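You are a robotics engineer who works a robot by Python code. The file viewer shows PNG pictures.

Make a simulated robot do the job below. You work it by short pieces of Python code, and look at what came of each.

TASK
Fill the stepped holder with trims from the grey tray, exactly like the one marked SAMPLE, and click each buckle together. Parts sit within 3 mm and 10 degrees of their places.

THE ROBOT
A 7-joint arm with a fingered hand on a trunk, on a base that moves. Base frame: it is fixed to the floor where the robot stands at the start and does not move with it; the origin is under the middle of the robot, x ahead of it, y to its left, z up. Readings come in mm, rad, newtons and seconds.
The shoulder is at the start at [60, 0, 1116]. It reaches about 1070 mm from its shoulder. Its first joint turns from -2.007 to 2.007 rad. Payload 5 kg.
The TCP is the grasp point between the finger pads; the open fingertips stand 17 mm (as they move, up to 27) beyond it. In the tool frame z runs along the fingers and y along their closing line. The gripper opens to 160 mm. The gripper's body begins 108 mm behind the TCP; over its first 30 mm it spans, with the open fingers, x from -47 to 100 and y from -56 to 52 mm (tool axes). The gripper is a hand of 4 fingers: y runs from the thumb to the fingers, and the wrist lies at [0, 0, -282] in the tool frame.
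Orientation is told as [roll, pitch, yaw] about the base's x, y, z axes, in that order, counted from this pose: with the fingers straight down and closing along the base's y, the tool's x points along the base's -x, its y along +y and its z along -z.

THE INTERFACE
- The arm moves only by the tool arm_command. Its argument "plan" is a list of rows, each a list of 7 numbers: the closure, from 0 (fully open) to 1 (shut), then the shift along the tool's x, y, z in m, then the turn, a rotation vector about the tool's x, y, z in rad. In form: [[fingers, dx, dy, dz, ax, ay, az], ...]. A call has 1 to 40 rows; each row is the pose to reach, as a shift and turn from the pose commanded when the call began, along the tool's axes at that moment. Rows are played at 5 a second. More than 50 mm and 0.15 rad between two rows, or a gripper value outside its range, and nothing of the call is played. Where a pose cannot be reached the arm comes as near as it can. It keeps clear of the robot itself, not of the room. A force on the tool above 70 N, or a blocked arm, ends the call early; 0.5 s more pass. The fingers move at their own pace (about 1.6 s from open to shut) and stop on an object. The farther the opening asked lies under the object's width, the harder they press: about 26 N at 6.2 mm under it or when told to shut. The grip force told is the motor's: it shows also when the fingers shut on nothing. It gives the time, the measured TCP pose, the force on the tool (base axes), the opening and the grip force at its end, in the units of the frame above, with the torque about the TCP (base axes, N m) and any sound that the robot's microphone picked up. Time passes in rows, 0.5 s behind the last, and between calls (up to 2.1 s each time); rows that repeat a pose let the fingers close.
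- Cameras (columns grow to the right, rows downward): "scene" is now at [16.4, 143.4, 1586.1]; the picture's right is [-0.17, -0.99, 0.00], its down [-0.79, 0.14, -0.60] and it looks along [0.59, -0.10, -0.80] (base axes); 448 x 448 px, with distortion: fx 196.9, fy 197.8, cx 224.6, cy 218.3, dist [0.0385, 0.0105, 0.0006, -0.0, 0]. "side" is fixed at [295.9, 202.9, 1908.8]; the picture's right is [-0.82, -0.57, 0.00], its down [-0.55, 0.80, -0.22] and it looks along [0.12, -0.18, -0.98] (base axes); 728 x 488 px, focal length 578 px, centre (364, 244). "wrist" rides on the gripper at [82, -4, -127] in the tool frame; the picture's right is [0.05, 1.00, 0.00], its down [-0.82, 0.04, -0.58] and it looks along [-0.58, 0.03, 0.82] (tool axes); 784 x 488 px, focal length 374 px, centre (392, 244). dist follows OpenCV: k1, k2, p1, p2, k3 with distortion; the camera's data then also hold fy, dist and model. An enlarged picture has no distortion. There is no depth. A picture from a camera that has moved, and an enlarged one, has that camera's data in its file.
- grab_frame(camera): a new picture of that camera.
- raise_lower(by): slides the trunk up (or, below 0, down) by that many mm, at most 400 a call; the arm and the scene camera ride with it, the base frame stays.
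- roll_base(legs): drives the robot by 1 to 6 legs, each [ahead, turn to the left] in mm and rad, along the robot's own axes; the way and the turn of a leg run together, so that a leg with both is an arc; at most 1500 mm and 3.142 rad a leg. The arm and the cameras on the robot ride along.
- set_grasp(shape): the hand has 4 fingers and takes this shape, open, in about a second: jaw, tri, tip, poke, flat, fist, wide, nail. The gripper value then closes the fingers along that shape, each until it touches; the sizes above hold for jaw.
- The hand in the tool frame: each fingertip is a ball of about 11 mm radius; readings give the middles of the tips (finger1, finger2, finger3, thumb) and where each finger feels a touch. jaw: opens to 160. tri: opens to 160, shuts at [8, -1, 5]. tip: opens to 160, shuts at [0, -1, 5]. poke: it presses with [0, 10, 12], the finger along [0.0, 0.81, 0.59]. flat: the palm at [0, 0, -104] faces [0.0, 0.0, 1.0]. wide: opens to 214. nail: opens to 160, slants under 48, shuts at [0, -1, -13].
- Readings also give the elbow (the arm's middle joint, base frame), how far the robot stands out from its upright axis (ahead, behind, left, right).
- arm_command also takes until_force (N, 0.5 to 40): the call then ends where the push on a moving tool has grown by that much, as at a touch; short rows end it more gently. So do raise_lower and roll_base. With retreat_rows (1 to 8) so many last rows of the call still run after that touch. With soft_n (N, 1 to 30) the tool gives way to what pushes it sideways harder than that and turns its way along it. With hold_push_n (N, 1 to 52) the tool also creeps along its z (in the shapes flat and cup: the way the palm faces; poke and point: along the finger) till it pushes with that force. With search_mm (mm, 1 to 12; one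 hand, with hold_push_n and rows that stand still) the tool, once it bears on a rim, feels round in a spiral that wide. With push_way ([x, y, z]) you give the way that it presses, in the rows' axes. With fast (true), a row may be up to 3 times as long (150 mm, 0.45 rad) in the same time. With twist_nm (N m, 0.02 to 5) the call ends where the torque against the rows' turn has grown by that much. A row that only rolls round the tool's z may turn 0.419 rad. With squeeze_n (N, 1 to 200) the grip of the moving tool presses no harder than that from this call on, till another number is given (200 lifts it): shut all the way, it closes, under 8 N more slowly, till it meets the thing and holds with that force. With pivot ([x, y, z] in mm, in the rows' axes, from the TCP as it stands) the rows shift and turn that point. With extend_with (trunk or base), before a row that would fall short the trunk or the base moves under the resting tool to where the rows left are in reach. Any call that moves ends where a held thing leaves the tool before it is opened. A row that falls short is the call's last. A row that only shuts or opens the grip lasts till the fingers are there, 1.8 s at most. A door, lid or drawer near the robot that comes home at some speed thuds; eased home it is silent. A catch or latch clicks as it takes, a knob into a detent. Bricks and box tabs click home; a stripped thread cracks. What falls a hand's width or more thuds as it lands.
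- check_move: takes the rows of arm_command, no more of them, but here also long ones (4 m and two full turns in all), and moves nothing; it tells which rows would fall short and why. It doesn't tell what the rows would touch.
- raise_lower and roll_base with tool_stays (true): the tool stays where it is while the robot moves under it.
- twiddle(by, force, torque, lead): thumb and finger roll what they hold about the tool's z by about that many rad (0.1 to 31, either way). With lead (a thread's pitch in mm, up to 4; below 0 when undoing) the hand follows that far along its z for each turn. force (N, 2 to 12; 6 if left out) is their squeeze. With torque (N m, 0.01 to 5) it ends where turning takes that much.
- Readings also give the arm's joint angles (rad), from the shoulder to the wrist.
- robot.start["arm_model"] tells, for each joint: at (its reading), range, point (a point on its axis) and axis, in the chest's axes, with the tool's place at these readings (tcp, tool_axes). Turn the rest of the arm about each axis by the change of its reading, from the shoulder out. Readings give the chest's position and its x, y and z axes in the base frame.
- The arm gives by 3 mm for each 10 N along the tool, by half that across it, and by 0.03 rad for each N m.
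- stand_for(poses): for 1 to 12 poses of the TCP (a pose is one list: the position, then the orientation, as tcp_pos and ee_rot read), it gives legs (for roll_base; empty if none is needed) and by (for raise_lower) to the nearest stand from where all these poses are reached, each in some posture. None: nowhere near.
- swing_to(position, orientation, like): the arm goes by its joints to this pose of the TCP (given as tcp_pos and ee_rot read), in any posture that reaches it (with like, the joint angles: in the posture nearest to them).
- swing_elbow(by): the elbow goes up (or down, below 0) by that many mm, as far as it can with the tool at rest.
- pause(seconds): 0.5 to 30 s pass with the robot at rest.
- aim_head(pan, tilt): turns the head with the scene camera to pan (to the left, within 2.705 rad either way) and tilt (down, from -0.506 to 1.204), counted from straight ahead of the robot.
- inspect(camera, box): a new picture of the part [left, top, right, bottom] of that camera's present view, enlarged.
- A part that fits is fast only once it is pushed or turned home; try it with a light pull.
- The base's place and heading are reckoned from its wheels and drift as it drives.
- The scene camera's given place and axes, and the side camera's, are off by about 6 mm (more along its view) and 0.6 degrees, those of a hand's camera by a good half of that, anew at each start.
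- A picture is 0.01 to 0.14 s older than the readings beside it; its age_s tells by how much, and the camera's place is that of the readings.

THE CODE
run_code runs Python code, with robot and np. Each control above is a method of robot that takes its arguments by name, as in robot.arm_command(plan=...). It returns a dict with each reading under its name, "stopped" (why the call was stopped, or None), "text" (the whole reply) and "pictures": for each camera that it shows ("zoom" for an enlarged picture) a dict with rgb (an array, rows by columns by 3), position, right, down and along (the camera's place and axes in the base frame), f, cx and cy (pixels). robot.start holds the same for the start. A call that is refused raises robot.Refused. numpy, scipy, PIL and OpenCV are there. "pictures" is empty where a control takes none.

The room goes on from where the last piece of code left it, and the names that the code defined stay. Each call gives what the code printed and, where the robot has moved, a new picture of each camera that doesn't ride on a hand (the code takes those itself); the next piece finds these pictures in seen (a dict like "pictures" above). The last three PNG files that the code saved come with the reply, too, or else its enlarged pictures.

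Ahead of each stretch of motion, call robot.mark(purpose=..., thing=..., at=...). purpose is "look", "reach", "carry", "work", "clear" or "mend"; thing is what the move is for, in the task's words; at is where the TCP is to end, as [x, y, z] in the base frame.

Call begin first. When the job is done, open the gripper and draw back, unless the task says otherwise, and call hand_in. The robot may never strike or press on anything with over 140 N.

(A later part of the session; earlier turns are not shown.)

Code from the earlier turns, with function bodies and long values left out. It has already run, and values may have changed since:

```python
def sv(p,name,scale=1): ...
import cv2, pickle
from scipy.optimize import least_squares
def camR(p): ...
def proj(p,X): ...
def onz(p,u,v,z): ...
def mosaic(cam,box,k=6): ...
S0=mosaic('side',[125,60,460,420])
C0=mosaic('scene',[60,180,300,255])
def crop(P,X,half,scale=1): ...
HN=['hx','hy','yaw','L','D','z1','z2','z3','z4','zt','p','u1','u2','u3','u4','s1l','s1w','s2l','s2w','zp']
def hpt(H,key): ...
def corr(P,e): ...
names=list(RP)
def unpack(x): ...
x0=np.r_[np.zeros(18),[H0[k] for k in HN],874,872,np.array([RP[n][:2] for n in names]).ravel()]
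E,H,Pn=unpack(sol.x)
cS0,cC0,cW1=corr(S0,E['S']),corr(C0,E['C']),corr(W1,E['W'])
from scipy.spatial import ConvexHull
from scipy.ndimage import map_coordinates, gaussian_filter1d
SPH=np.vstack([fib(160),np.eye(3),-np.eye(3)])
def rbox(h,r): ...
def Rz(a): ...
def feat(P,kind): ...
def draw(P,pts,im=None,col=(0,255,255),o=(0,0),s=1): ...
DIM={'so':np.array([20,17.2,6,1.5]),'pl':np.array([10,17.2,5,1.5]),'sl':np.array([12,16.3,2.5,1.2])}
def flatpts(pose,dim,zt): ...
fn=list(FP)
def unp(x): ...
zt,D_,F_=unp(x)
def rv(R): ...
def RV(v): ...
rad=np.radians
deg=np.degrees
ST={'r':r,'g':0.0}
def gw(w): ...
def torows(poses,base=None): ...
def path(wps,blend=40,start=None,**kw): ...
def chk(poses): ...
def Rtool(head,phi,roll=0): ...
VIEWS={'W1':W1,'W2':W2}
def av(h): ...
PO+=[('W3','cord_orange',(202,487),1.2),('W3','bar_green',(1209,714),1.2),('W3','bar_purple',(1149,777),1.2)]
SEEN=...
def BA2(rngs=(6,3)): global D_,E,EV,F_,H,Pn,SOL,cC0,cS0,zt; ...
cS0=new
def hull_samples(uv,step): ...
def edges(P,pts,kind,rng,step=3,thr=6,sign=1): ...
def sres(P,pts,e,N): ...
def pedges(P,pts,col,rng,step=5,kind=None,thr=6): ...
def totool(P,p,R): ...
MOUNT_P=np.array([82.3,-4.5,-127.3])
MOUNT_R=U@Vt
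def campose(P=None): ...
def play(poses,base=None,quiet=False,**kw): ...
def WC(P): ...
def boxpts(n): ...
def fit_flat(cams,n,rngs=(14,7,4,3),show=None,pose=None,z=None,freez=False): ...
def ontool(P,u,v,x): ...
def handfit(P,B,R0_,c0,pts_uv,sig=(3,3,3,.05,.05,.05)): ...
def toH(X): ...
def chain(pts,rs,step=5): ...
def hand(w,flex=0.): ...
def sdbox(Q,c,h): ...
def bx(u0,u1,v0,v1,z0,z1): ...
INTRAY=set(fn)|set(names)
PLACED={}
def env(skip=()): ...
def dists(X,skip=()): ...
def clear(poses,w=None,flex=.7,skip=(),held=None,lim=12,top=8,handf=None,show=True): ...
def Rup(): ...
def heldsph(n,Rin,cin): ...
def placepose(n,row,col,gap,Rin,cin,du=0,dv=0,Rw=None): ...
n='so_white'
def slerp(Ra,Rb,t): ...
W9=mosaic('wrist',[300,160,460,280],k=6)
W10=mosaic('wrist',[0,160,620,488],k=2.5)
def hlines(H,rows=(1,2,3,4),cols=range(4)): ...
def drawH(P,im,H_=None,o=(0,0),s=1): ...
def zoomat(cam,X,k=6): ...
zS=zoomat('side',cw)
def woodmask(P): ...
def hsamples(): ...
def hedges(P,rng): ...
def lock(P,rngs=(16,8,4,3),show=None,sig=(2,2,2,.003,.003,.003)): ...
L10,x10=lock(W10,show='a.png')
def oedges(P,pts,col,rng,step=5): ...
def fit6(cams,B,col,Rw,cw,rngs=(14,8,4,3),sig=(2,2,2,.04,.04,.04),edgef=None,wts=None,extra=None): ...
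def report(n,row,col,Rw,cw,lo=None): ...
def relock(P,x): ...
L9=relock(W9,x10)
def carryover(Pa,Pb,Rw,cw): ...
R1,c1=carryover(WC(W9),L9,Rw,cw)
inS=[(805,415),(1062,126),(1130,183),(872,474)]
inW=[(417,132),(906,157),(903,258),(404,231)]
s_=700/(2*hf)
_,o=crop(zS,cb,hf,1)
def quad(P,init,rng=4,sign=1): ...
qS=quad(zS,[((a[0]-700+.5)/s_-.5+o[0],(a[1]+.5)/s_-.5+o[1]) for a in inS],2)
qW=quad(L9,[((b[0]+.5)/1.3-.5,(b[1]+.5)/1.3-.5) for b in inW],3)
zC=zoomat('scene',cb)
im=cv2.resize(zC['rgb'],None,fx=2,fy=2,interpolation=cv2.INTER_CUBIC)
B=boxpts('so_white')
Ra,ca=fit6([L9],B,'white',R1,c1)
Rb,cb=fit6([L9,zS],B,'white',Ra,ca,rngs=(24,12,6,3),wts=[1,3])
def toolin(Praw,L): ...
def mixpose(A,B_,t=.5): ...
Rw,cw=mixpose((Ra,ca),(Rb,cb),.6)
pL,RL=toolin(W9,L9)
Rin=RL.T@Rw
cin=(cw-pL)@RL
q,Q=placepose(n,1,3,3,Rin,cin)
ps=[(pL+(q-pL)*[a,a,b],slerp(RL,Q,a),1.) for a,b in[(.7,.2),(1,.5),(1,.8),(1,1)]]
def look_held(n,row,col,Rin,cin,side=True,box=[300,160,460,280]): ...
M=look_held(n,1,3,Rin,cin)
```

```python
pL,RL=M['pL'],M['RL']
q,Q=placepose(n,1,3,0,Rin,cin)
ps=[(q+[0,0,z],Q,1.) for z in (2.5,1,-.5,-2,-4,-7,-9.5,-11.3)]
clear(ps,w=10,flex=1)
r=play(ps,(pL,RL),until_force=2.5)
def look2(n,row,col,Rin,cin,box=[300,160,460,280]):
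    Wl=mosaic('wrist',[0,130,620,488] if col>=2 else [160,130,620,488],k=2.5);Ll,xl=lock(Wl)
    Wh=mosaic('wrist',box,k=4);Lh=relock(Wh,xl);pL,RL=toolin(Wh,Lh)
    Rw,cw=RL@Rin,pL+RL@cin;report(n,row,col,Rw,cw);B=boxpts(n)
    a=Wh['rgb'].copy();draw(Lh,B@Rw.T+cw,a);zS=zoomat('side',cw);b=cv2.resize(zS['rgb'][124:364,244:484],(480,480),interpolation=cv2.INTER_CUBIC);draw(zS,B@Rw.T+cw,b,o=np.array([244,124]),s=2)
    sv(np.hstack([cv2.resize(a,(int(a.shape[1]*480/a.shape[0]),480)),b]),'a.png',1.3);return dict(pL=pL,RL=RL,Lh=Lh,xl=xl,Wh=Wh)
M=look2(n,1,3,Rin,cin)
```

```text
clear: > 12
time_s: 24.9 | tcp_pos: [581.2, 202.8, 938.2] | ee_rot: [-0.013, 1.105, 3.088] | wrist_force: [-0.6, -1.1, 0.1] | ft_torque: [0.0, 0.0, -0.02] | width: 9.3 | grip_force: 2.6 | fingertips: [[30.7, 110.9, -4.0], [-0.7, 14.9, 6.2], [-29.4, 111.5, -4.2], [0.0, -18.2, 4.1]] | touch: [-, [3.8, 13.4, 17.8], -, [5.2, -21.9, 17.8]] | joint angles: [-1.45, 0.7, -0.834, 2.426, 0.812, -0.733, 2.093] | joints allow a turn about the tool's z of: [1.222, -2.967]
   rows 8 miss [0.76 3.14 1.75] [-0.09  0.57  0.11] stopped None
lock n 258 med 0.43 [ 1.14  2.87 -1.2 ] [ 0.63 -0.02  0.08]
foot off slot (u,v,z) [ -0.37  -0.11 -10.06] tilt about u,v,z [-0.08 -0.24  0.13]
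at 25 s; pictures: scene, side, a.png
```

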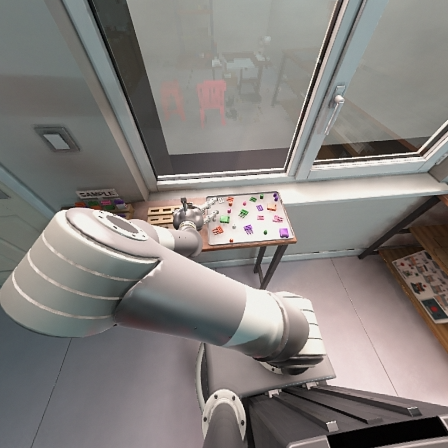

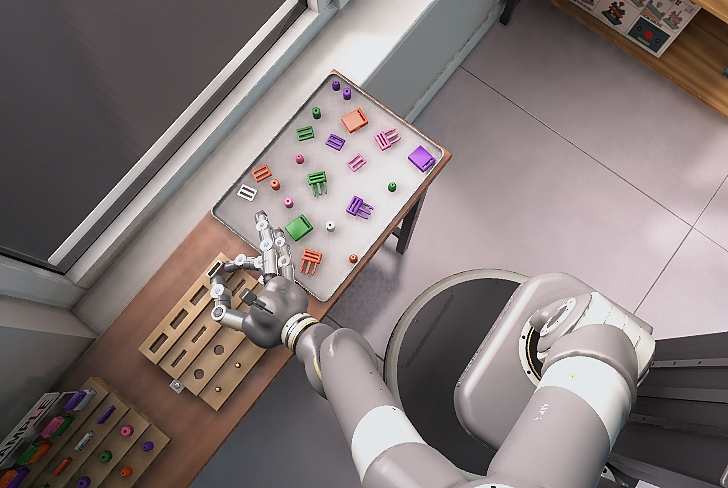

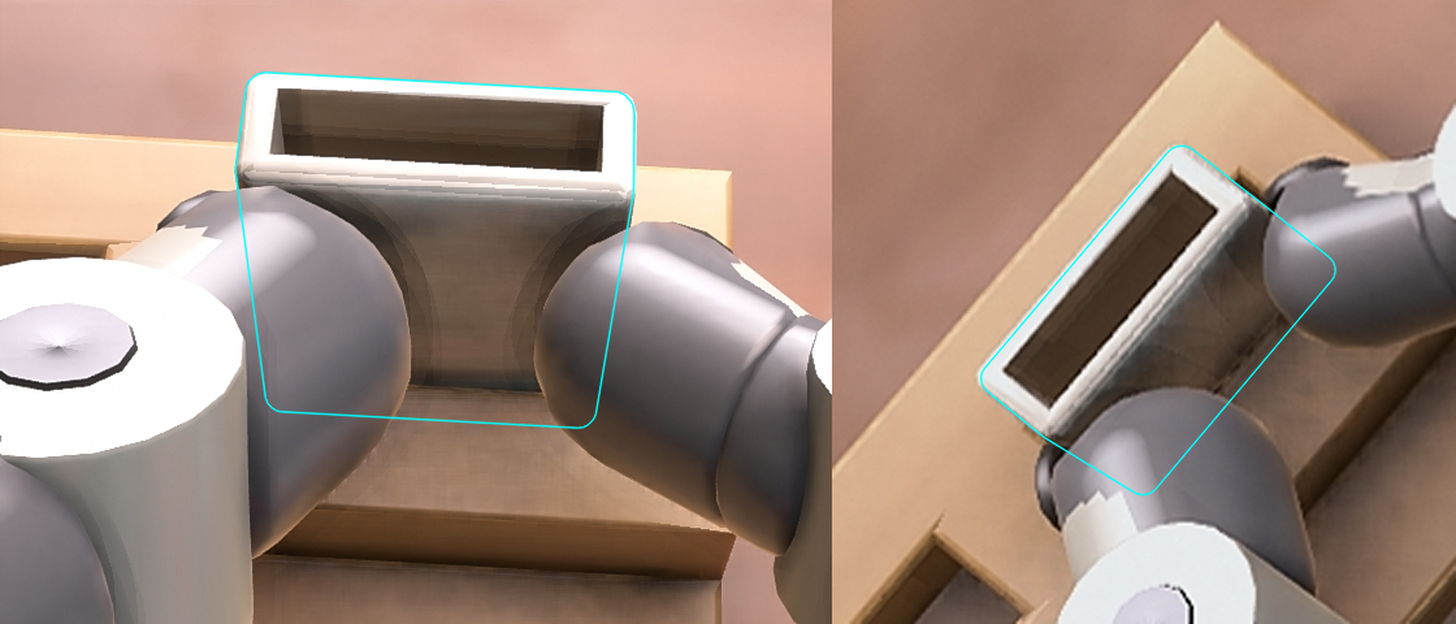

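```python
PHI=rad(25)
def pickpose(n,phi=None,end=4.,over=17.,ymid=-3.3,f=None,z=None):
    """tool pose for the nail hold: the end that goes up lies `end` mm past the TCP, its face `over` mm under it"""
    phi=PHI if phi is None else phi;f=F_[n] if f is None else f;d=D_[n[:2]];R=Rtool(f[2],phi)
    return np.r_[f[:2],(zt if z is None else z)+2*d[2]+over]+av(f[2])*(d[0]-end)-R[:,1]*ymid,R
PLACED['so_white']=(1,3)
n='so_green';t,Rt=pickpose(n)
clear([(t,Rt,gw(20))],flex=1)
p,R=campose();u=av(H['yaw'])
def leave_and_go(p,R,t,Rt,hover=22,w_open=18,w_next=20,up=70,mid=None,back=12):
    rel=[(p,R,gw(w_open))]
    m=(p+t)/2+[-10,0,0] if mid is None else mid;m[2]=max(p[2],t[2]+40)+up*.7
    ps=path([(p-u*back+[0,0,22],R),(m,slerp(R,Rt,.5),gw(w_next)),(t+[0,0,hover+35],Rt),(t+[0,0,hover],Rt)],start=(p,R,gw(w_open)),blend=50,vmax=42,v0=8)
    return rel+ps
ps=leave_and_go(p,R,t,Rt);clear(ps,flex=.6);print(len(ps));chk(ps)
```

```text
clear: thumb/so_green 0.9@0, finger/so_green 2.9@0, nails/so_green 3.4@0, idle+/sl_white 3.4@0, idle+/trayfloor 8.4@0, nails/trayfloor 8.6@0, thumb/pl_orange 11.0@0
  clear: thumb/so_white 1.1@0, finger/so_white 2.2@0, nails/so_white 2.2@0
19
every row is in reach
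fingertips at the last pose, as now bent (base frame): [[668.0, 63.0, 906.0], [567.0, 61.0, 909.0], [652.0, 11.0, 931.0], [536.0, 71.0, 911.0]]
at 25 s; pictures: scene, side
```

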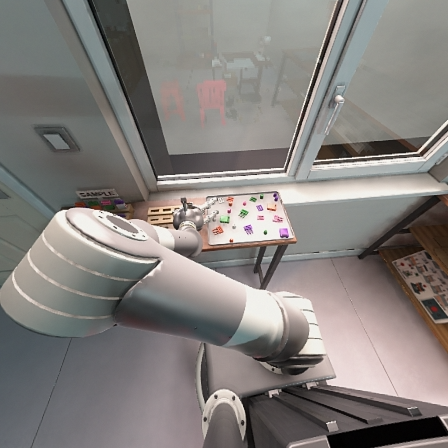

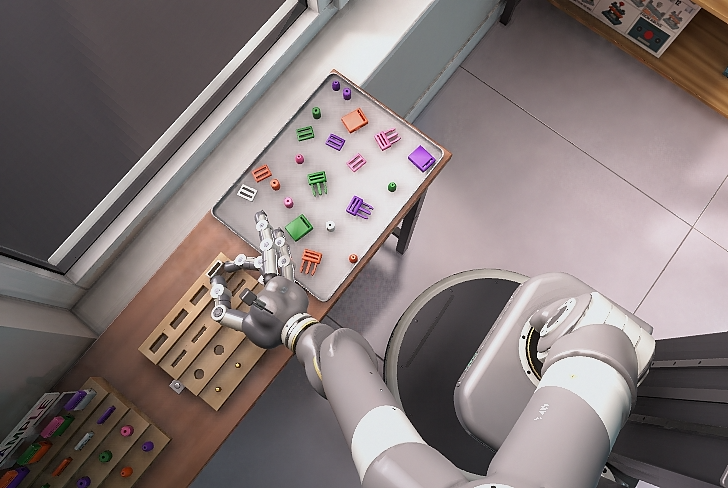

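```python
def release(thing,w_open=18,back=10,up=20):
    p,R=campose();u=av(H['yaw']);e=p-u*back+[0,0,up]
    robot.mark(purpose='clear',thing=thing,at=list(map(float,e)))
    g=gw(w_open)
    return play([(p,R,g),(p-u*back*.25+[0,0,up*.08],R,g),(p-u*back*.7+[0,0,up*.45],R,g),(e,R,g)],(p,R),quiet=True)
def travel(thing,t,Rt,hover=22,w=20,rise=45,go=True,mid=None,frac=.5,Rm=None):
    p,R=campose()
    m=(p+t)/2+[-10,0,0] if mid is None else np.array(mid,float)
    if mid is None: m[2]=max(p[2],t[2]+60)+rise*.7
    ps=path([(p+[0,0,18],R),(m,slerp(R,Rt,frac) if Rm is None else Rm,gw(w)),(t+[0,0,hover+35],Rt),(t+[0,0,hover],Rt)],start=(p,R,ST['g']),blend=50,vmax=42,v0=14)
    o=clear(ps,flex=.6);c=robot.check_move(plan=torows(ps[:40],(p,R)))['text'].split('fingertips at')[0].strip();print('  ',len(ps),c)
    if not go or not c.startswith('every') or (o and o[0][1][0]<4): print('NOT MOVED');return None
    robot.mark(purpose='reach',thing=thing,at=list(map(float,t)))
    return play(ps,(p,R))
def look_flat(n,box=[290,130,470,290],k=4,rngs=(30,14,6,3)):
    Wp=mosaic('wrist',box,k=k);x=fit_flat([WC(Wp)],n,rngs=rngs,show='a.png');xz=fit_flat([WC(Wp)],n,pose=x[:3],freez=True,rngs=(5,3))
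    print('  moved from map',(x[:2]-F_[n][:2]).round(2),round(deg(x[2]-F_[n][2]),2));return Wp,x,xz
release('white buckle socket')
r=travel('green buckle socket',t,Rt)
Wp,x,xz=look_flat(n)
```

```text
rows 4 miss [-1.07  1.79  0.29] [0.06 0.17 0.05] stopped None
  clear: > 12
   18 every row is in reach
time_s: 30.9 | tcp_pos: [555.4, 69.6, 914.9] | ee_rot: [-0.004, -0.442, -1.866] | wrist_force: [0.4, 0.0, 0.5] | ft_torque: [0.01, 0.04, 0.02] | width: 19.4 | grip_force: 0.2 | fingertips: [[30.4, 123.6, -15.1], [-0.1, 21.4, 5.6], [-30.1, 123.6, -14.9], [0.2, -22.6, 4.1]] | joint angles: [-0.859, 0.724, -0.707, 1.735, -0.267, 1.246, 0.14] | joints allow a turn about the tool's z of: [4.189, -3.491]
   rows 18 miss [ 2.16  1.1  -0.59] [-0.25  0.29  0.11] stopped None
so_green pose [545.246  53.263] 73.18 z 864.54 n 202 med 0.94
so_green pose [544.772  51.751] 72.82 z 862.98 n 203 med 0.27
  moved from map [ 0.14 -0.05] 0.3
at 31 s; pictures: scene, side, a.png
```

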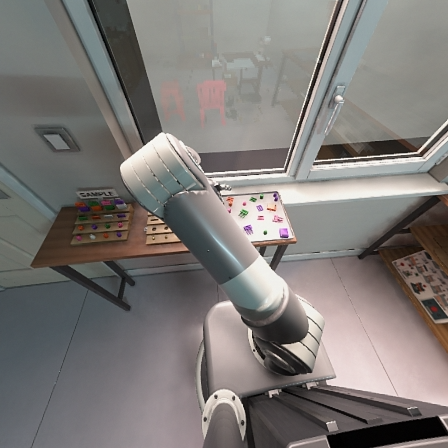

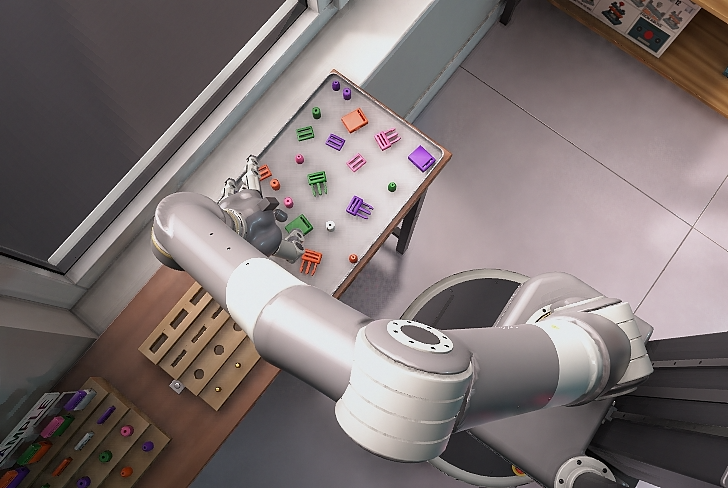

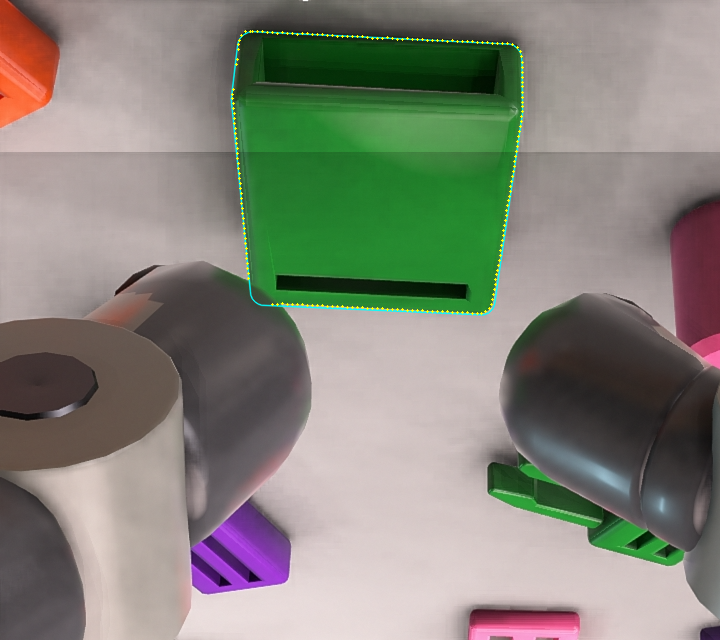

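```python
def grab_flat(n,Wp,f,z,w=20,sq=3,**kw):
    p,R=campose(Wp);t,Rt=pickpose(n,f=f,z=z,**kw);g=gw(w)
    ps=[(p+(t-p)*[a,a,b],slerp(R,Rt,a),g) for a,b in[(.6,.25),(1,.55),(1,.82),(1,.96),(1,1)]]+[(t,Rt,g),(t,Rt,1.)]
    r_=play(ps,(p,R),squeeze_n=sq)
    Wg=mosaic('wrist',[300,160,460,280],k=6);p2,R2=campose(Wg);print('  off target',((p2-t)@Rz(f[2])).round(2))
    d=D_[n[:2]];Rw,cw=Rz(f[2]),np.r_[f[:2],z+d[2]]
    Rw,cw=fit6([WC(Wg)],boxpts(n),n[3:],Rw,cw,edgef=gedges,sig=(1,2,.7,.02,.02,.06),rngs=(20,10,5,3))
    Rin,cin=R2.T@Rw,(cw-p2)@R2;print('  in hand',cin.round(2),'tilt',deg(rv(Rz(f[2]).T@Rw)).round(2));return Rin,cin,Wg
def gedges(P,pts,col,rng,step=5):
    """outline against the grey tray; pixels next to the dark fingers are left out"""
    e,N=pedges(P,pts,col,rng,step=step)
    if not len(e):return e,N
    q=np.round(e+6*N[:,:2]).astype(int);Hh,Ww=P['rgb'].shape[:2];q=np.clip(q,0,[Ww-1,Hh-1])
    return e[~FING(P)[q[:,1],q[:,0]]],N[~FING(P)[q[:,1],q[:,0]]]
def FING(P):
    """where the two working fingers are, from their readings"""
    if '_fing' not in P:
        m=np.zeros(P['rgb'].shape[:2],np.uint8);Rm=camR(P).T@camR(corr(dict(position=np.zeros(3),right=MOUNT_R[0],down=MOUNT_R[1],along=MOUNT_R[2]),E['W']))
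        T=corr(dict(P,position=MOUNT_P,right=MOUNT_R[0],down=MOUNT_R[1],along=MOUNT_R[2]),E['W']);ft=ST['r']['fingertips']
        for c,rr,s in((ft[1],11.2,1),(ft[3],13.6,-1)):
            c=np.array([0,c[1],c[2]]);X=np.vstack([c+SPH*rr,c+[0,s*16,-22]+SPH*(rr+2)]);uv=proj(T,X)
            cv2.fillConvexPoly(m,np.round(uv[ConvexHull(uv).vertices]).astype(np.int32),1)
        P['_fing']=m>0
    return P['_fing']
f=(x[:3]+xz[:3])/2;z=(x[3]+xz[3])/2
Rin,cin,Wg=grab_flat(n,Wp,f,z,ymid=-3.0)
```

```text
time_s: 33.2 | tcp_pos: [553.8, 68.5, 892.9] | ee_rot: [0.003, -0.434, -1.87] | wrist_force: [0.1, -0.1, -0.2] | mean force: [0.07, 0.1, 0.24] | ft_torque: [0.01, -0.01, -0.02] | width: 9.9 | grip_force: 3.1 | fingertips: [[30.3, 117.7, -10.2], [0.5, 17.3, 6.1], [-30.0, 118.2, -9.6], [0.0, -16.7, 3.4]] | touch: [-, [2.4, 14.9, 17.8], -, [2.5, -19.2, 19.2]] | joint angles: [-0.85, 0.747, -0.691, 1.758, -0.229, 1.178, 0.168] | joints allow a turn about the tool's z of: [4.014, -3.665]
   rows 7 miss [0.98 0.71 0.2 ] [ 0.08 -0.19 -0.07] stopped None
  off target [-0.36  1.07  0.72]
fit6 n [135] med 0.35 shift [-0.51 -0.11  0.53] [-1.   -0.13  1.91]
  in hand [-5.74 -1.88 28.18] tilt [-1.   -0.13  1.91]
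at 33 s; pictures: scene, side, fit.png
```

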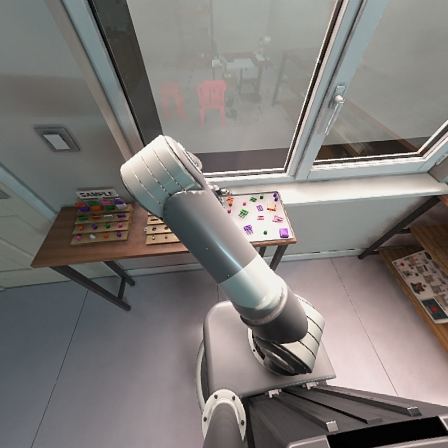

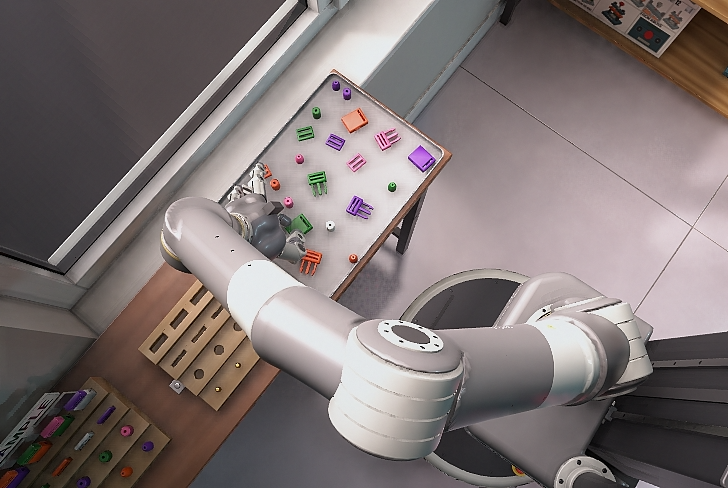

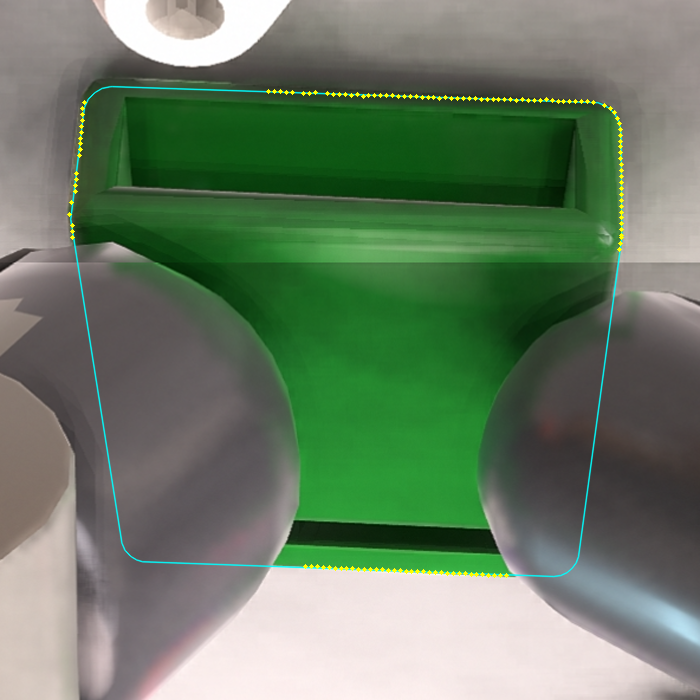

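```python
OFF=campose(M['Wh'])[0]-M['pL'];ROFF=campose(M['Wh'])[1]@M['RL'].T;print(OFF,deg(rv(ROFF)))
def carry(n,thing,row,col,Rin,cin,gap=7,go=True,frac=.5,Rm=None,mid=None,rise=70,q_=None,w=10,held=None,vmax=38,lift=45):
    p,R=campose();q,Q=q_ or placepose(n,row,col,gap,Rin,cin);q2,Q2=q+OFF,ROFF@Q
    m=(p+q2)/2+[-15,0,0] if mid is None else np.array(mid,float)
    if mid is None:m[2]=max((p[2]+q2[2])/2+rise,q2[2]+30)
    ps=path([(p+[0,0,lift],R),(m,slerp(R,Q2,frac) if Rm is None else Rm),(q2+[0,0,28],Q2),(q2,Q2)],start=(p,R,1.),blend=56,vmax=vmax,v0=5,v1=4)
    o=clear(ps[2:-3],w=w,flex=1,held=heldsph(n,Rin,cin) if held is None else held,skip=(n,));c=robot.check_move(plan=torows(ps[:40],(p,R)))['text'].split('fingertips at')[0].strip();print('  ',len(ps),c)
    if not go or not c.startswith('every') or (o and o[0][1][0]<3): print('NOT MOVED');return None
    robot.mark(purpose='carry',thing=thing,at=list(map(float,q2-[0,0,gap+10])));INTRAY.discard(n)
    return play(ps,(p,R))
r=carry(n,'green buckle socket',1,2,Rin,cin)
if r: M=look_held(n,1,2,Rin,cin)
```

```text
[ 1.641  1.023 -0.589] [-0.051  0.631  0.04 ]
  clear: held/so_white 4.7@13
   20 every row is in reach
time_s: 37.7 | tcp_pos: [586.0, 254.1, 949.7] | ee_rot: [-0.082, 1.126, 3.018] | wrist_force: [0.1, 0.5, 0.1] | ft_torque: [-0.02, 0.0, 0.02] | width: 10.6 | grip_force: 3.3 | fingertips: [[29.5, 109.9, -4.4], [-0.1, 16.3, 6.5], [-30.8, 110.2, -3.9], [0.0, -16.7, 3.4]] | touch: [-, [2.7, 14.3, 17.7], -, [4.0, -19.8, 18.4]] | joint angles: [-1.602, 0.773, -0.923, 2.328, 0.915, -0.586, 2.033] | joints allow a turn about the tool's z of: [1.222, -2.443]
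   rows 20 miss [-0.33  0.   -2.05] [ 0.06 -0.21 -0.08] stopped None
lock n 214 med 0.51 [ 2.99  1.82 -0.74] [ 0.28 -0.53  0.12]
as carried: foot off slot (u,v,z) [ 0.76 -0.96  4.86] tilt about u,v,z [0.53 0.21 0.14]
fit6 n [108] med 0.46 shift [1.13 1.52 0.9 ] [-0.26  0.   -3.78]
foot off slot (u,v,z) [-0.14  1.92  6.07] tilt about u,v,z [ 4.31  0.22 -0.13]
fit6 n [104, 32] med 0.59 shift [ 0.01 -0.01 -0.6 ] [-0.02 -2.19  0.05]
foot off slot (u,v,z) [1.26 1.89 6.09] tilt about u,v,z [ 4.25 -1.97 -0.23]
at 38 s; pictures: scene, side, lock.png, fit.png
```

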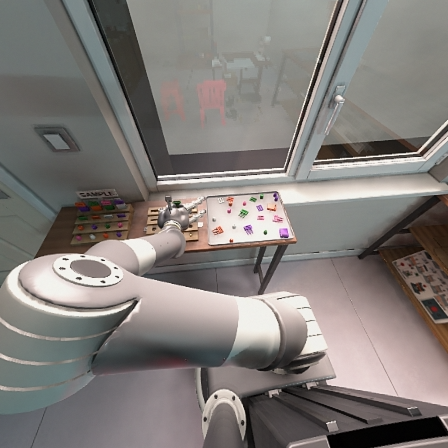

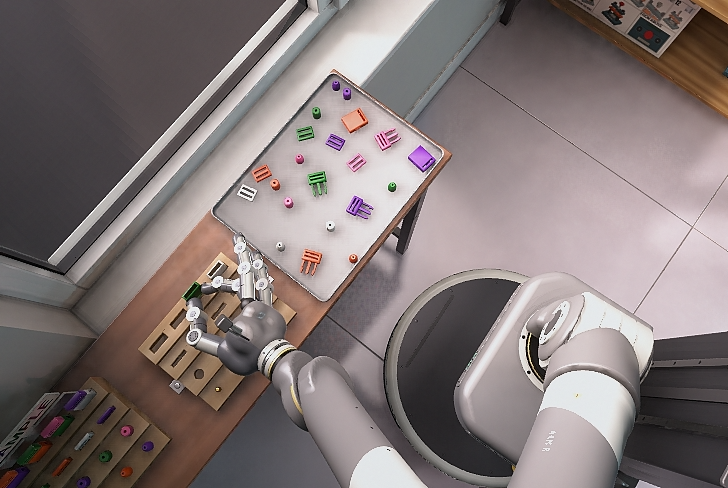

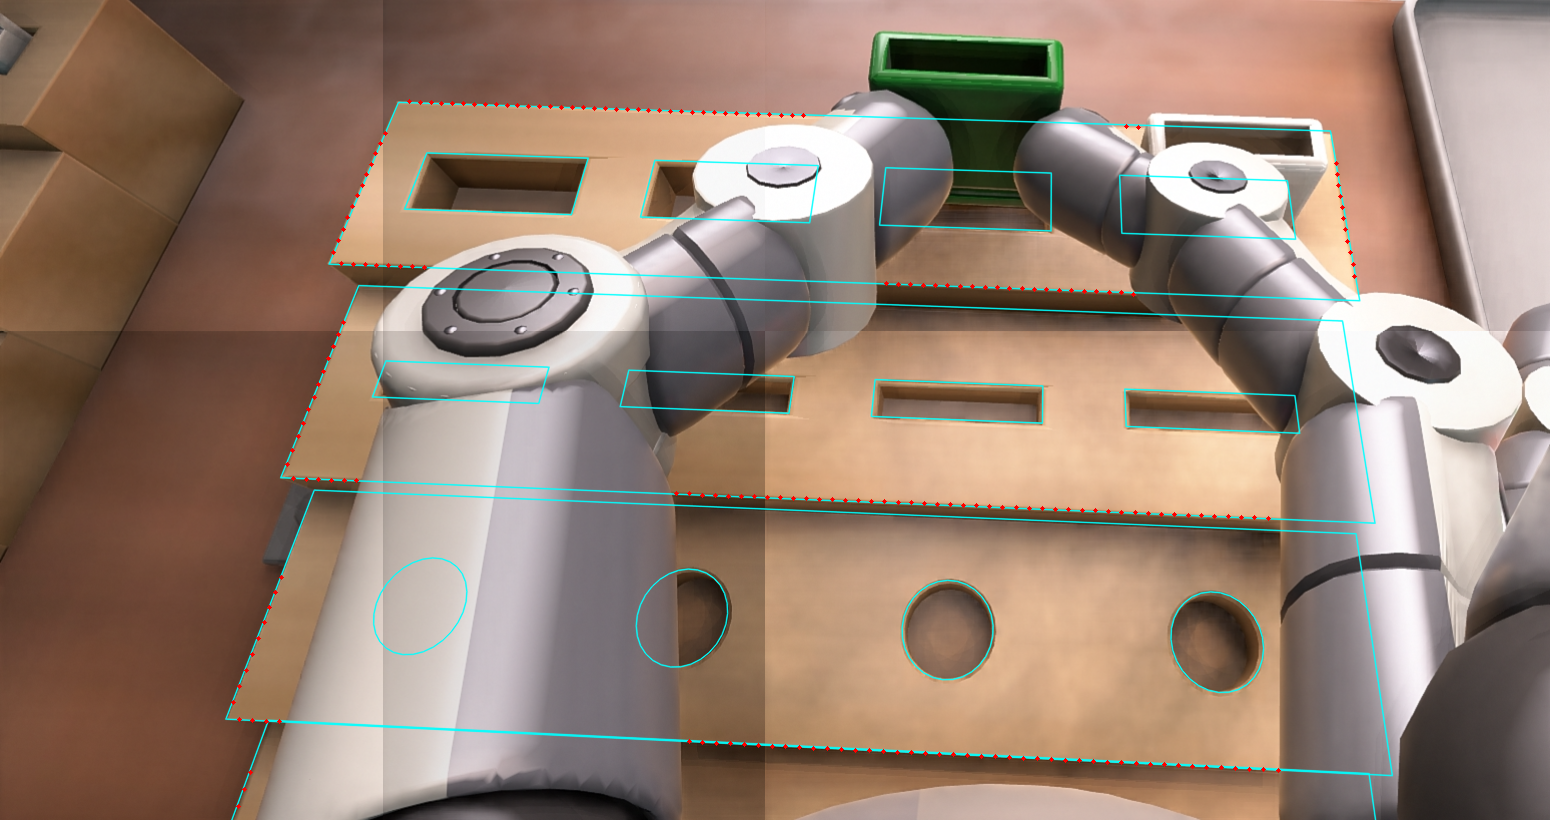

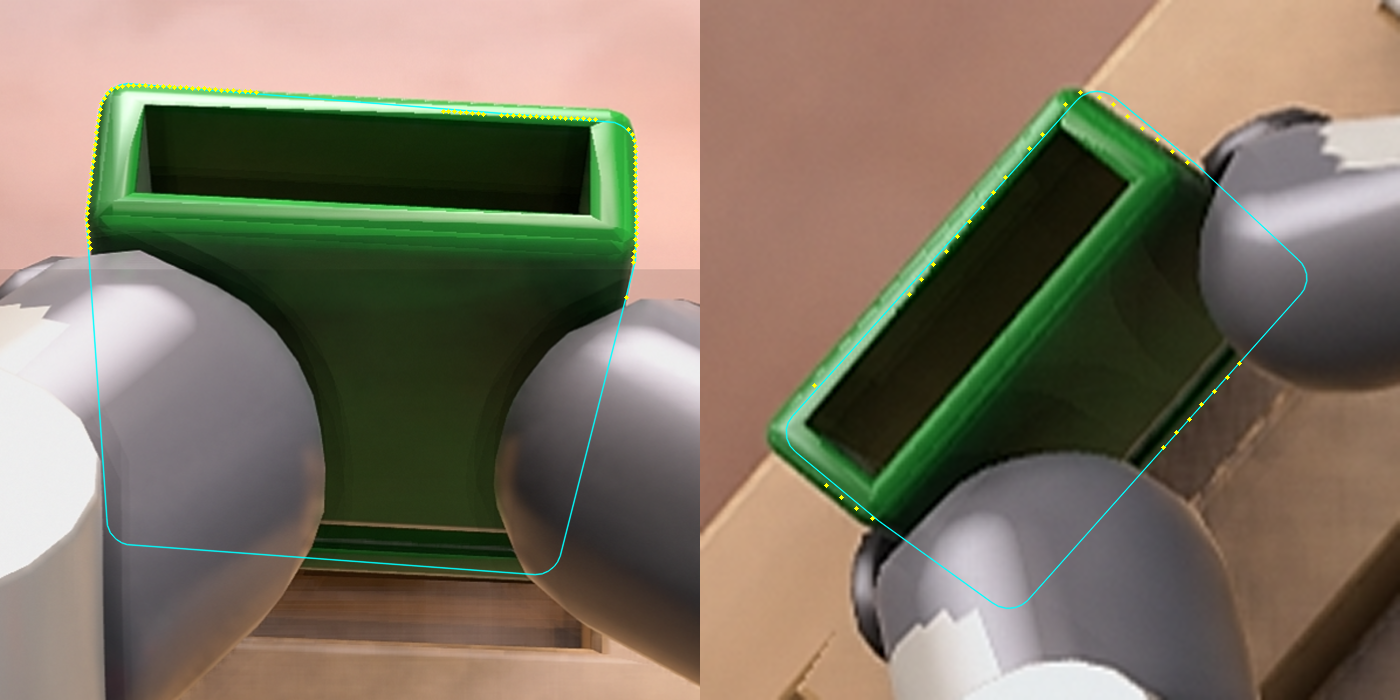

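```python
def chroma(P,col):
    key='_c'+col
    if key not in P:
        im=cv2.GaussianBlur(P['rgb'].astype(np.float32),(0,0),.7);r_,g_,b_=im[...,0],im[...,1],im[...,2]
        P[key]={'green':lambda:(g_-r_)/(g_+r_+12),'purple':lambda:(b_-g_)/(b_+g_+12),'pink':lambda:(b_-g_+.3*(r_-g_))/(r_+g_+12),'orange':lambda:(r_-g_)/(r_+g_+12),'white':lambda:(b_-r_)/(b_+r_+12)}[col]()
    return P[key]
def cedges(P,pts,col,rng,step=5):
    p,N=hull_samples(proj(P,pts),step);n_=N[:,:2];t=np.arange(-rng-3,rng+3.01,.25)
    q=p[:,None]+n_[:,None]*t[None,:,None];v=map_coordinates(chroma(P,col),[q[...,1],q[...,0]],order=1,mode='nearest')
    L=map_coordinates(feat(P,'lum'),[q[...,1],q[...,0]],order=1,mode='nearest')
    Hh,Ww=P['rgb'].shape[:2];E_=[];K=[];thr={'white':.045,'pink':.06}.get(col,.08)
    fm=FING(P) if P.get('cam')=='wrist' else None
    for i in range(len(p)):
        if not(rng<p[i,0]<Ww-rng and rng<p[i,1]<Hh-rng):continue
        bg=np.median(v[i,-8:]);up=np.nonzero(v[i]>bg+thr)[0]
        if not len(up) or up[-1]>len(t)-9 or up[-1]<8:continue
        j=up[-1];lo=max(0,j-10);hi=min(len(t)-1,j+10)
        # sharpest change of colour next to the first sign of the part
        prof=np.stack([map_coordinates(P['rgb'][...,c],[q[i,:,1],q[i,:,0]],order=1,mode='nearest',output=np.float32) for c in range(3)])
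        G=np.sqrt((gaussian_filter1d(prof,3,axis=1,order=1)**2).sum(0));k=lo+G[lo:hi].argmax()
        e=p[i]+n_[i]*t[k]
        if fm is not None:
            o_=np.round(e+2*n_[i]).astype(int)
            if fm[np.clip(o_[1],0,Hh-1),np.clip(o_[0],0,Ww-1)]:continue
        E_.append(e);K.append(i)
    return np.array(E_).reshape(-1,2),N[K]
def refit_held(n,row,col,M,Rin,cin,side=True,B=None):
    Lh=M['Lh'];Rw,cw=M['RL']@Rin,M['pL']+M['RL']@cin;B=boxpts(n) if B is None else B
    print('as carried:',end=' ');report(n,row,col,Rw,cw)
    Ra,ca=fit6([Lh],B,n[3:],Rw,cw,edgef=cedges,rngs=(22,10,5,4));report(n,row,col,Ra,ca);M['A']=M['B']=(Ra,ca)
    if side:
        zS=zoomat('side',ca);Rb,cb=fit6([Lh,zS],B,n[3:],Ra,ca,rngs=(36,20,10,4),wts=[1,3],edgef=cedges);report(n,row,col,Rb,cb);M['B']=(Rb,cb)
refit_held(n,1,2,M,Rin,cin)
```

```text
as carried: foot off slot (u,v,z) [ 0.76 -0.96  4.86] tilt about u,v,z [0.53 0.21 0.14]
fit6 n [181] med 0.22 shift [1.17 0.86 0.57] [ 0.07  0.25 -1.53]
foot off slot (u,v,z) [0.1  0.45 6.05] tilt about u,v,z [2.06 0.46 0.21]
fit6 n [182, 50] med 0.27 shift [-0.17  0.08 -0.13] [ 0.18  0.11 -0.25]
foot off slot (u,v,z) [0.19 0.63 5.88] tilt about u,v,z [2.31 0.57 0.39]
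at 38 s; pictures: fit.png
```

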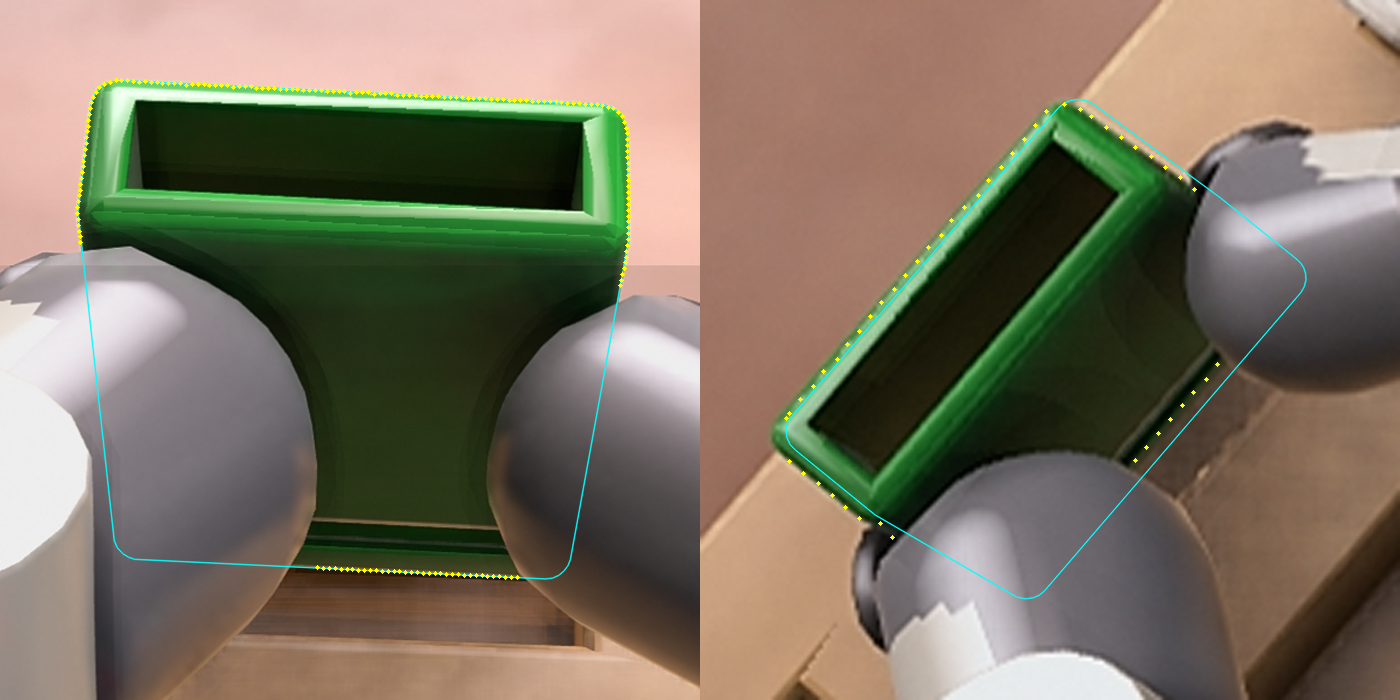

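```python
def joint(n,row,col,M,Wl,zS,Rw,cw,B=None,ws=2.,show=True,lo=None,edgef=None):
    B=boxpts(n) if B is None else B;colr=n.split('_')[1];Wh=M['Wh'];edgef=edgef or cedges
    for P in (Wh,zS):
        if P is not None: chroma(P,colr);feat(P,'lum')
    FING(Wh)
    Cl,Ch=WC(Wl),WC(Wh);x=np.r_[M['xl'],np.zeros(6)];pts=lambda x:B@(Rw@RV(x[9:])).T+cw+Rw@x[6:9]
    for rng in (8,5,4):
        X,e,nn=hedges(corr(Cl,x[:6]),3);e1,N1=edgef(corr(Ch,x[:6]),pts(x),colr,rng*1.5)
        e2,N2=edgef(zS,pts(x),colr,rng,step=3) if zS is not None else ([],[])
        def parts(x):
            return [((proj(corr(Cl,x[:6]),X)-e)*nn).sum(1),sres(corr(Ch,x[:6]),pts(x),e1,N1)*.7,sres(zS,pts(x),e2,N2)*ws if len(e2) else np.zeros(0),x/np.array([3,3,3,.01,.01,.01,2,2,2,.05,.05,.05])]
        s=least_squares(lambda x:np.concatenate(parts(x)),x,loss='huber' if rng>4 else 'soft_l1',f_scale=1.5 if rng>4 else .8,x_scale='jac');x=s.x
    print('joint med',[np.median(np.abs(a)).round(2) for a in parts(x)[:3] if len(a)],'n',len(X),len(e1),len(e2),'cam',x[:3].round(2),deg(x[3:6]).round(2))
    R2,c2=Rw@RV(x[9:]),cw+Rw@x[6:9];Lh=corr(Ch,x[:6]);report(n,row,col,R2,c2,lo)
    ims=[]
    for P,e_ in[(Lh,e1)]+([(zS,e2)] if zS is not None else []):
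        uv=proj(P,pts(x));hf=int(np.ptp(uv,axis=0).max()*.62)+8;s_=600/(2*hf)
        im,o=crop(P,pts(x).mean(0),hf,s_);im=cv2.resize(im,(600,600)).copy();draw(P,pts(x),im,o=o,s=s_)
        for q in e_:cv2.circle(im,tuple(np.round((q-o+.5)*s_-.5).astype(int)),1,(255,255,0),-1)
        ims.append(im)
    sv(np.hstack(ims),'fit.png');pL,RL=toolin(Wh,Lh)
    return dict(M,xl=x[:6],Lh=Lh,pL=pL,RL=RL,Rw=R2,cw=c2,Rin=RL.T@R2,cin=(c2-pL)@RL)
Wl=mosaic('wrist',[0,160,620,488],k=2.5);woodmask(Wl);feat(Wl,'sat');zS=zoomat('side',M['B'][1])
J=joint(n,1,2,M,Wl,zS,*M['B']);print(J['cin'])
```

```text
joint med [np.float64(0.67), np.float64(0.3), np.float64(0.55)] n 215 181 87 cam [ 1.04  1.06 -1.2 ] [ 0.15 -0.1  -0.06]
foot off slot (u,v,z) [0.41 1.14 6.18] tilt about u,v,z [1.84 0.68 0.32]
[-5.168 -2.871 27.626]
at 38 s; pictures: fit.png
```

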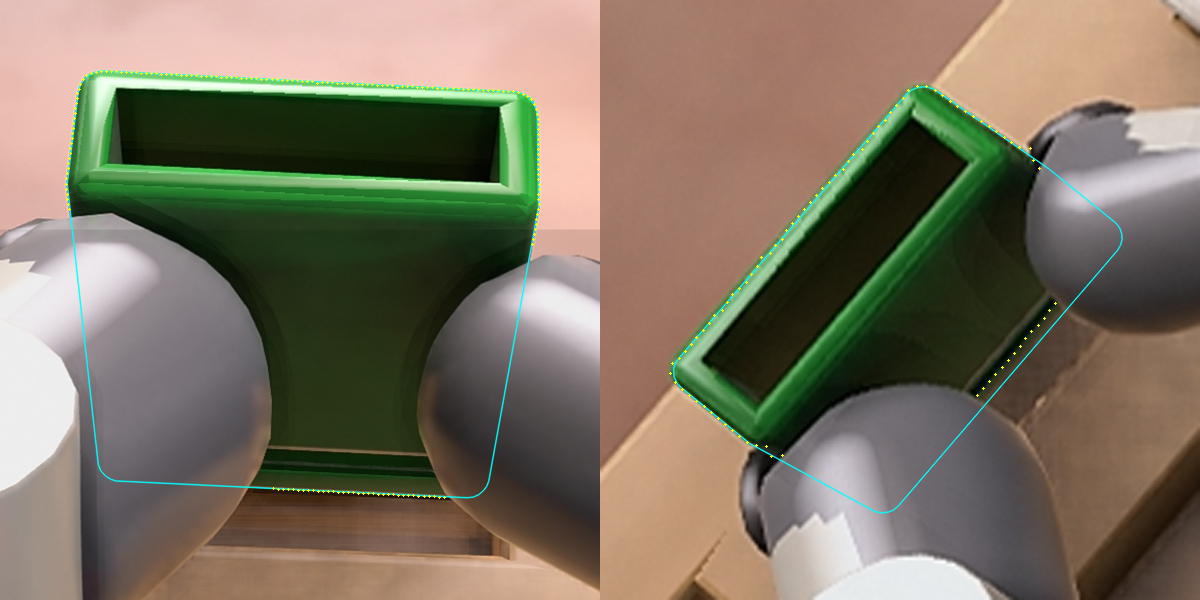

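```python
HV={'W10':(W10,x10),'W12':(Wl,J['xl'])}
def hlocal(X):
    Q=toH(X);lev=np.array([1+int(np.argmin([abs(q[2]-H['z%d'%i]) for i in range(1,5)])) for q in Q]);return np.c_[Q[:,0]/H['D'],Q[:,1]/H['L'],lev]
def hworld(H_,A):
    z=np.array([0]+[H_['z%d'%i] for i in range(1,5)])[A[:,2].astype(int)]
    return np.c_[np.c_[A[:,0]*H_['D'],A[:,1]*H_['L']]@Rz(H_['yaw'])[:2,:2].T+[H_['hx'],H_['hy']],z]
HE=[]
for v,(P,xl) in HV.items():
    VIEWS[v]=P;X,e,nn=hedges(corr(WC(P),xl),4);HE.append((v,hlocal(X),e,nn,1.2));EV[v]=np.zeros(6)
woodmask(S0);feat(S0,'sat');X,e,nn=hedges(corr(S0,E['S']),3);HE.append(('S',hlocal(X),e,nn,1.2));print([len(a[1]) for a in HE])
def BA3():
    global E,H,Pn,EV,SOL,zt,D_,F_,cS0,cC0
    vn=list(VIEWS);nv=len(vn);k0=len(x0)+6*nv
    def up(x):
        E_,H_,P_=unpack(x[:len(x0)]);V_={v:x[len(x0)+6*i:len(x0)+6*i+6] for i,v in enumerate(vn)}
        cs={'S':corr(S0,E_['S']),'C':corr(C0,E_['C'])}
        for v in vn: cs[v]=corr(corr(VIEWS[v],E_['W']),V_[v])
        return (E_,H_,P_,V_,cs,*unp(x[k0:k0+13+3*len(fn)]),x[-1])
    x=np.r_[E['S'],E['C'],E['W'],[H[k] for k in HN],Pn['bar_pink'][2],Pn['cord_pink'][2],np.array([Pn[n][:2] for n in names]).ravel(),np.concatenate([EV.get(v,np.zeros(6)) for v in vn]),zt,np.concatenate([D_[k] for k in DIM]),np.concatenate([F_[n] for n in fn]),0.3]
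    E_,H_,P_,V_,cs,z_,d_,f_,bias=up(x);ED=[]
    for v,ns in SEEN.items():
        for n in ns:
            e,nn=pedges(cs[v],flatpts(f_[n],d_[n[:2]],z_),n[3:],4,step=8)
            if len(e):ED.append((n,v,e,nn))
    def rf(x):
        E_,H_,P_,V_,cs,z_,d_,f_,bias=up(x)
        r_=[(proj(cs[v],P_[k] if isinstance(k,str) else hpt(H_,k))[0]-uv)/s for v,k,uv,s in PO]
        for c,(a,b) in {'S':(4,0.006),'C':(4,0.006),'W':(2,0.0035)}.items(): r_+=[E_[c][:3]/np.array([a,a,a*1.5]),E_[c][3:]/b]
        for v in vn: r_+=[V_[v][:3]/.6,V_[v][3:]/.001]
        r_+=[((proj(cs[v],hworld(H_,A))-e)*nn).sum(1)/s for v,A,e,nn,s in HE]
        r_.append([(z_-863.6)/.8])
        bx_={k:rbox(d_[k][:3],d_[k][3]) for k in d_}
        pts={n:bx_[n[:2]]@Rz(f_[n][2]).T+[f_[n][0],f_[n][1],z_+d_[n[:2]][2]] for n in fn}
        r_+=[(sres(cs[v],pts[n],e,nn)+(0 if 'white' in n else bias))/(2.5 if 'white' in n else 1.5) for n,v,e,nn in ED]
        return np.concatenate(r_)
    s=least_squares(rf,x,x_scale='jac',loss='soft_l1',f_scale=1,max_nfev=15);o=up(s.x)
    print('med',np.median(np.abs(s.fun)).round(2),'bias',o[-1]);print(o[0]);print({k:round(float(v),3) for k,v in o[1].items()});print('tray',o[5],o[6]);print(o[3])
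    for v,A,e,nn,s_ in HE:
        rr=((proj(o[4][v],hworld(o[1],A))-e)*nn).sum(1);print(v,np.median(np.abs(rr)).round(2),{(round(a,0),int(l)):np.median(rr[(np.abs(A[:,0]-a)<.01)&(A[:,2]==l)]).round(2) for a,l in[(2,1),(1,1),(0,2),(-1,3),(-2,4)] if ((np.abs(A[:,0]-a)<.01)&(A[:,2]==l)).any()},{s2:np.median(rr[np.abs(A[:,1]-s2)<.001]).round(2) for s2 in(1,-1)})
    return o
o3=BA3()
```

```text
[250, 214, 439]
med 0.27 bias 0.3296401700077011
{'S': array([ 0.245,  3.816,  3.716,  0.003, -0.002,  0.004]), 'C': array([-1.584, -2.789, -4.797,  0.003, -0.001, -0.005]), 'W': array([ 3.124, -1.712, -3.761,  0.001, -0.012,  0.004])}
{'hx': 548.75, 'hy': 284.917, 'yaw': -0.066, 'L': 107.268, 'D': 41.838, 'z1': 908.103, 'z2': 897.382, 'z3': 886.133, 'z4': 874.665, 'zt': 860.759, 'p': 51.729, 'u1': 62.576, 'u2': 20.692, 'u3': -20.992, 'u4': -62.665, 's1l': 18.33, 's1w': 7.25, 's2l': 17.4, 's2w': 3.905, 'zp': 883.741}
tray 864.7353221559085 {'so': array([20.713, 16.731,  5.812,  1.803]), 'pl': array([ 9.696, 16.669,  4.734,  1.362]), 'sl': array([11.865, 15.883,  2.53 ,  1.636])}
{'W1': array([-0.202,  0.062, -0.107, -0.   ,  0.   , -0.   ]), 'W2': array([-0.094, -0.402,  0.276, -0.001, -0.   , -0.001]), 'W3': array([ 0.112, -0.057, -0.822, -0.001, -0.   , -0.   ]), 'W10': array([0.747, 0.124, 0.973, 0.004, 0.   , 0.001]), 'W12': array([-0.148,  0.105, -0.296,  0.007, -0.001,  0.001])}
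W10 0.41 {(2, 1): np.float64(0.22), (1, 1): np.float64(0.12), (0, 2): np.float64(0.36), (-1, 3): np.float64(-0.37)} {1: np.float64(-0.55), -1: np.float64(-0.36)}
W12 0.49 {(2, 1): np.float64(0.03), (1, 1): np.float64(0.12), (0, 2): np.float64(0.63), (-1, 3): np.float64(-0.52)} {1: np.float64(0.06), -1: np.float64(1.21)}
S 0.36 {(2, 1): np.float64(0.37), (1, 1): np.float64(0.41), (0, 2): np.float64(0.38), (-1, 3): np.float64(-0.4), (-2, 4): np.float64(0.22)} {1: np.float64(-0.57), -1: np.float64(0.01)}
at 38 s; pictures: none, as the robot has not moved
```

```python
def insert(n,row,col,J,zs,du=0,dv=0,force=2.5,w=10,q_=None):
    pL,RL=J['pL'],J['RL'];q,Q=q_ or placepose(n,row,col,0,J['Rin'],J['cin'],du=du,dv=dv)
    g0=(pL-q)[2];ps=[(q+[0,0,g0*.85],Q,1.)]+[(q+[0,0,z],Q,1.) for z in zs if z<g0*.8]
    o=clear(ps,w=w,flex=1,skip=(n,))
    if o and o[0][1][0]<0.5: print('NOT MOVED');return None
    return play(ps,(pL,RL),until_force=force)
r=insert(n,1,2,J,(3,1,-.5,-2,-4,-7,-10,-12),du=-.2)
M=look2(n,1,2,J['Rin'],J['cin'])
```

```text
clear: finger/so_white 8.6@6, nails/step1 10.2@8, thumb/step1 10.7@8, finger/step1 11.7@8
time_s: 39.8 | tcp_pos: [586.5, 255.4, 932.9] | ee_rot: [-0.011, 1.136, 3.075] | wrist_force: [0.2, -0.2, 0.6] | ft_torque: [-0.01, 0.01, -0.01] | width: 10.6 | grip_force: 3.0 | fingertips: [[29.5, 109.9, -4.4], [-0.1, 16.3, 6.5], [-30.8, 110.2, -3.9], [0.0, -16.7, 3.4]] | touch: [-, [3.4, 14.1, 18.0], -, [2.6, -20.2, 19.3]] | joint angles: [-1.602, 0.846, -0.901, 2.311, 0.96, -0.595, 2.039] | joints allow a turn about the tool's z of: [1.222, -2.269]
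   rows 9 miss [1.87 2.69 0.39] [ 0.02  0.26 -0.23] stopped None
lock n 241 med 0.65 [ 2.93  3.49 -0.2 ] [ 0.52 -0.33  0.08]
foot off slot (u,v,z) [  0.26  -0.46 -12.41] tilt about u,v,z [ 0.3  -0.31 -0.18]
at 40 s; pictures: scene, side, a.png
```

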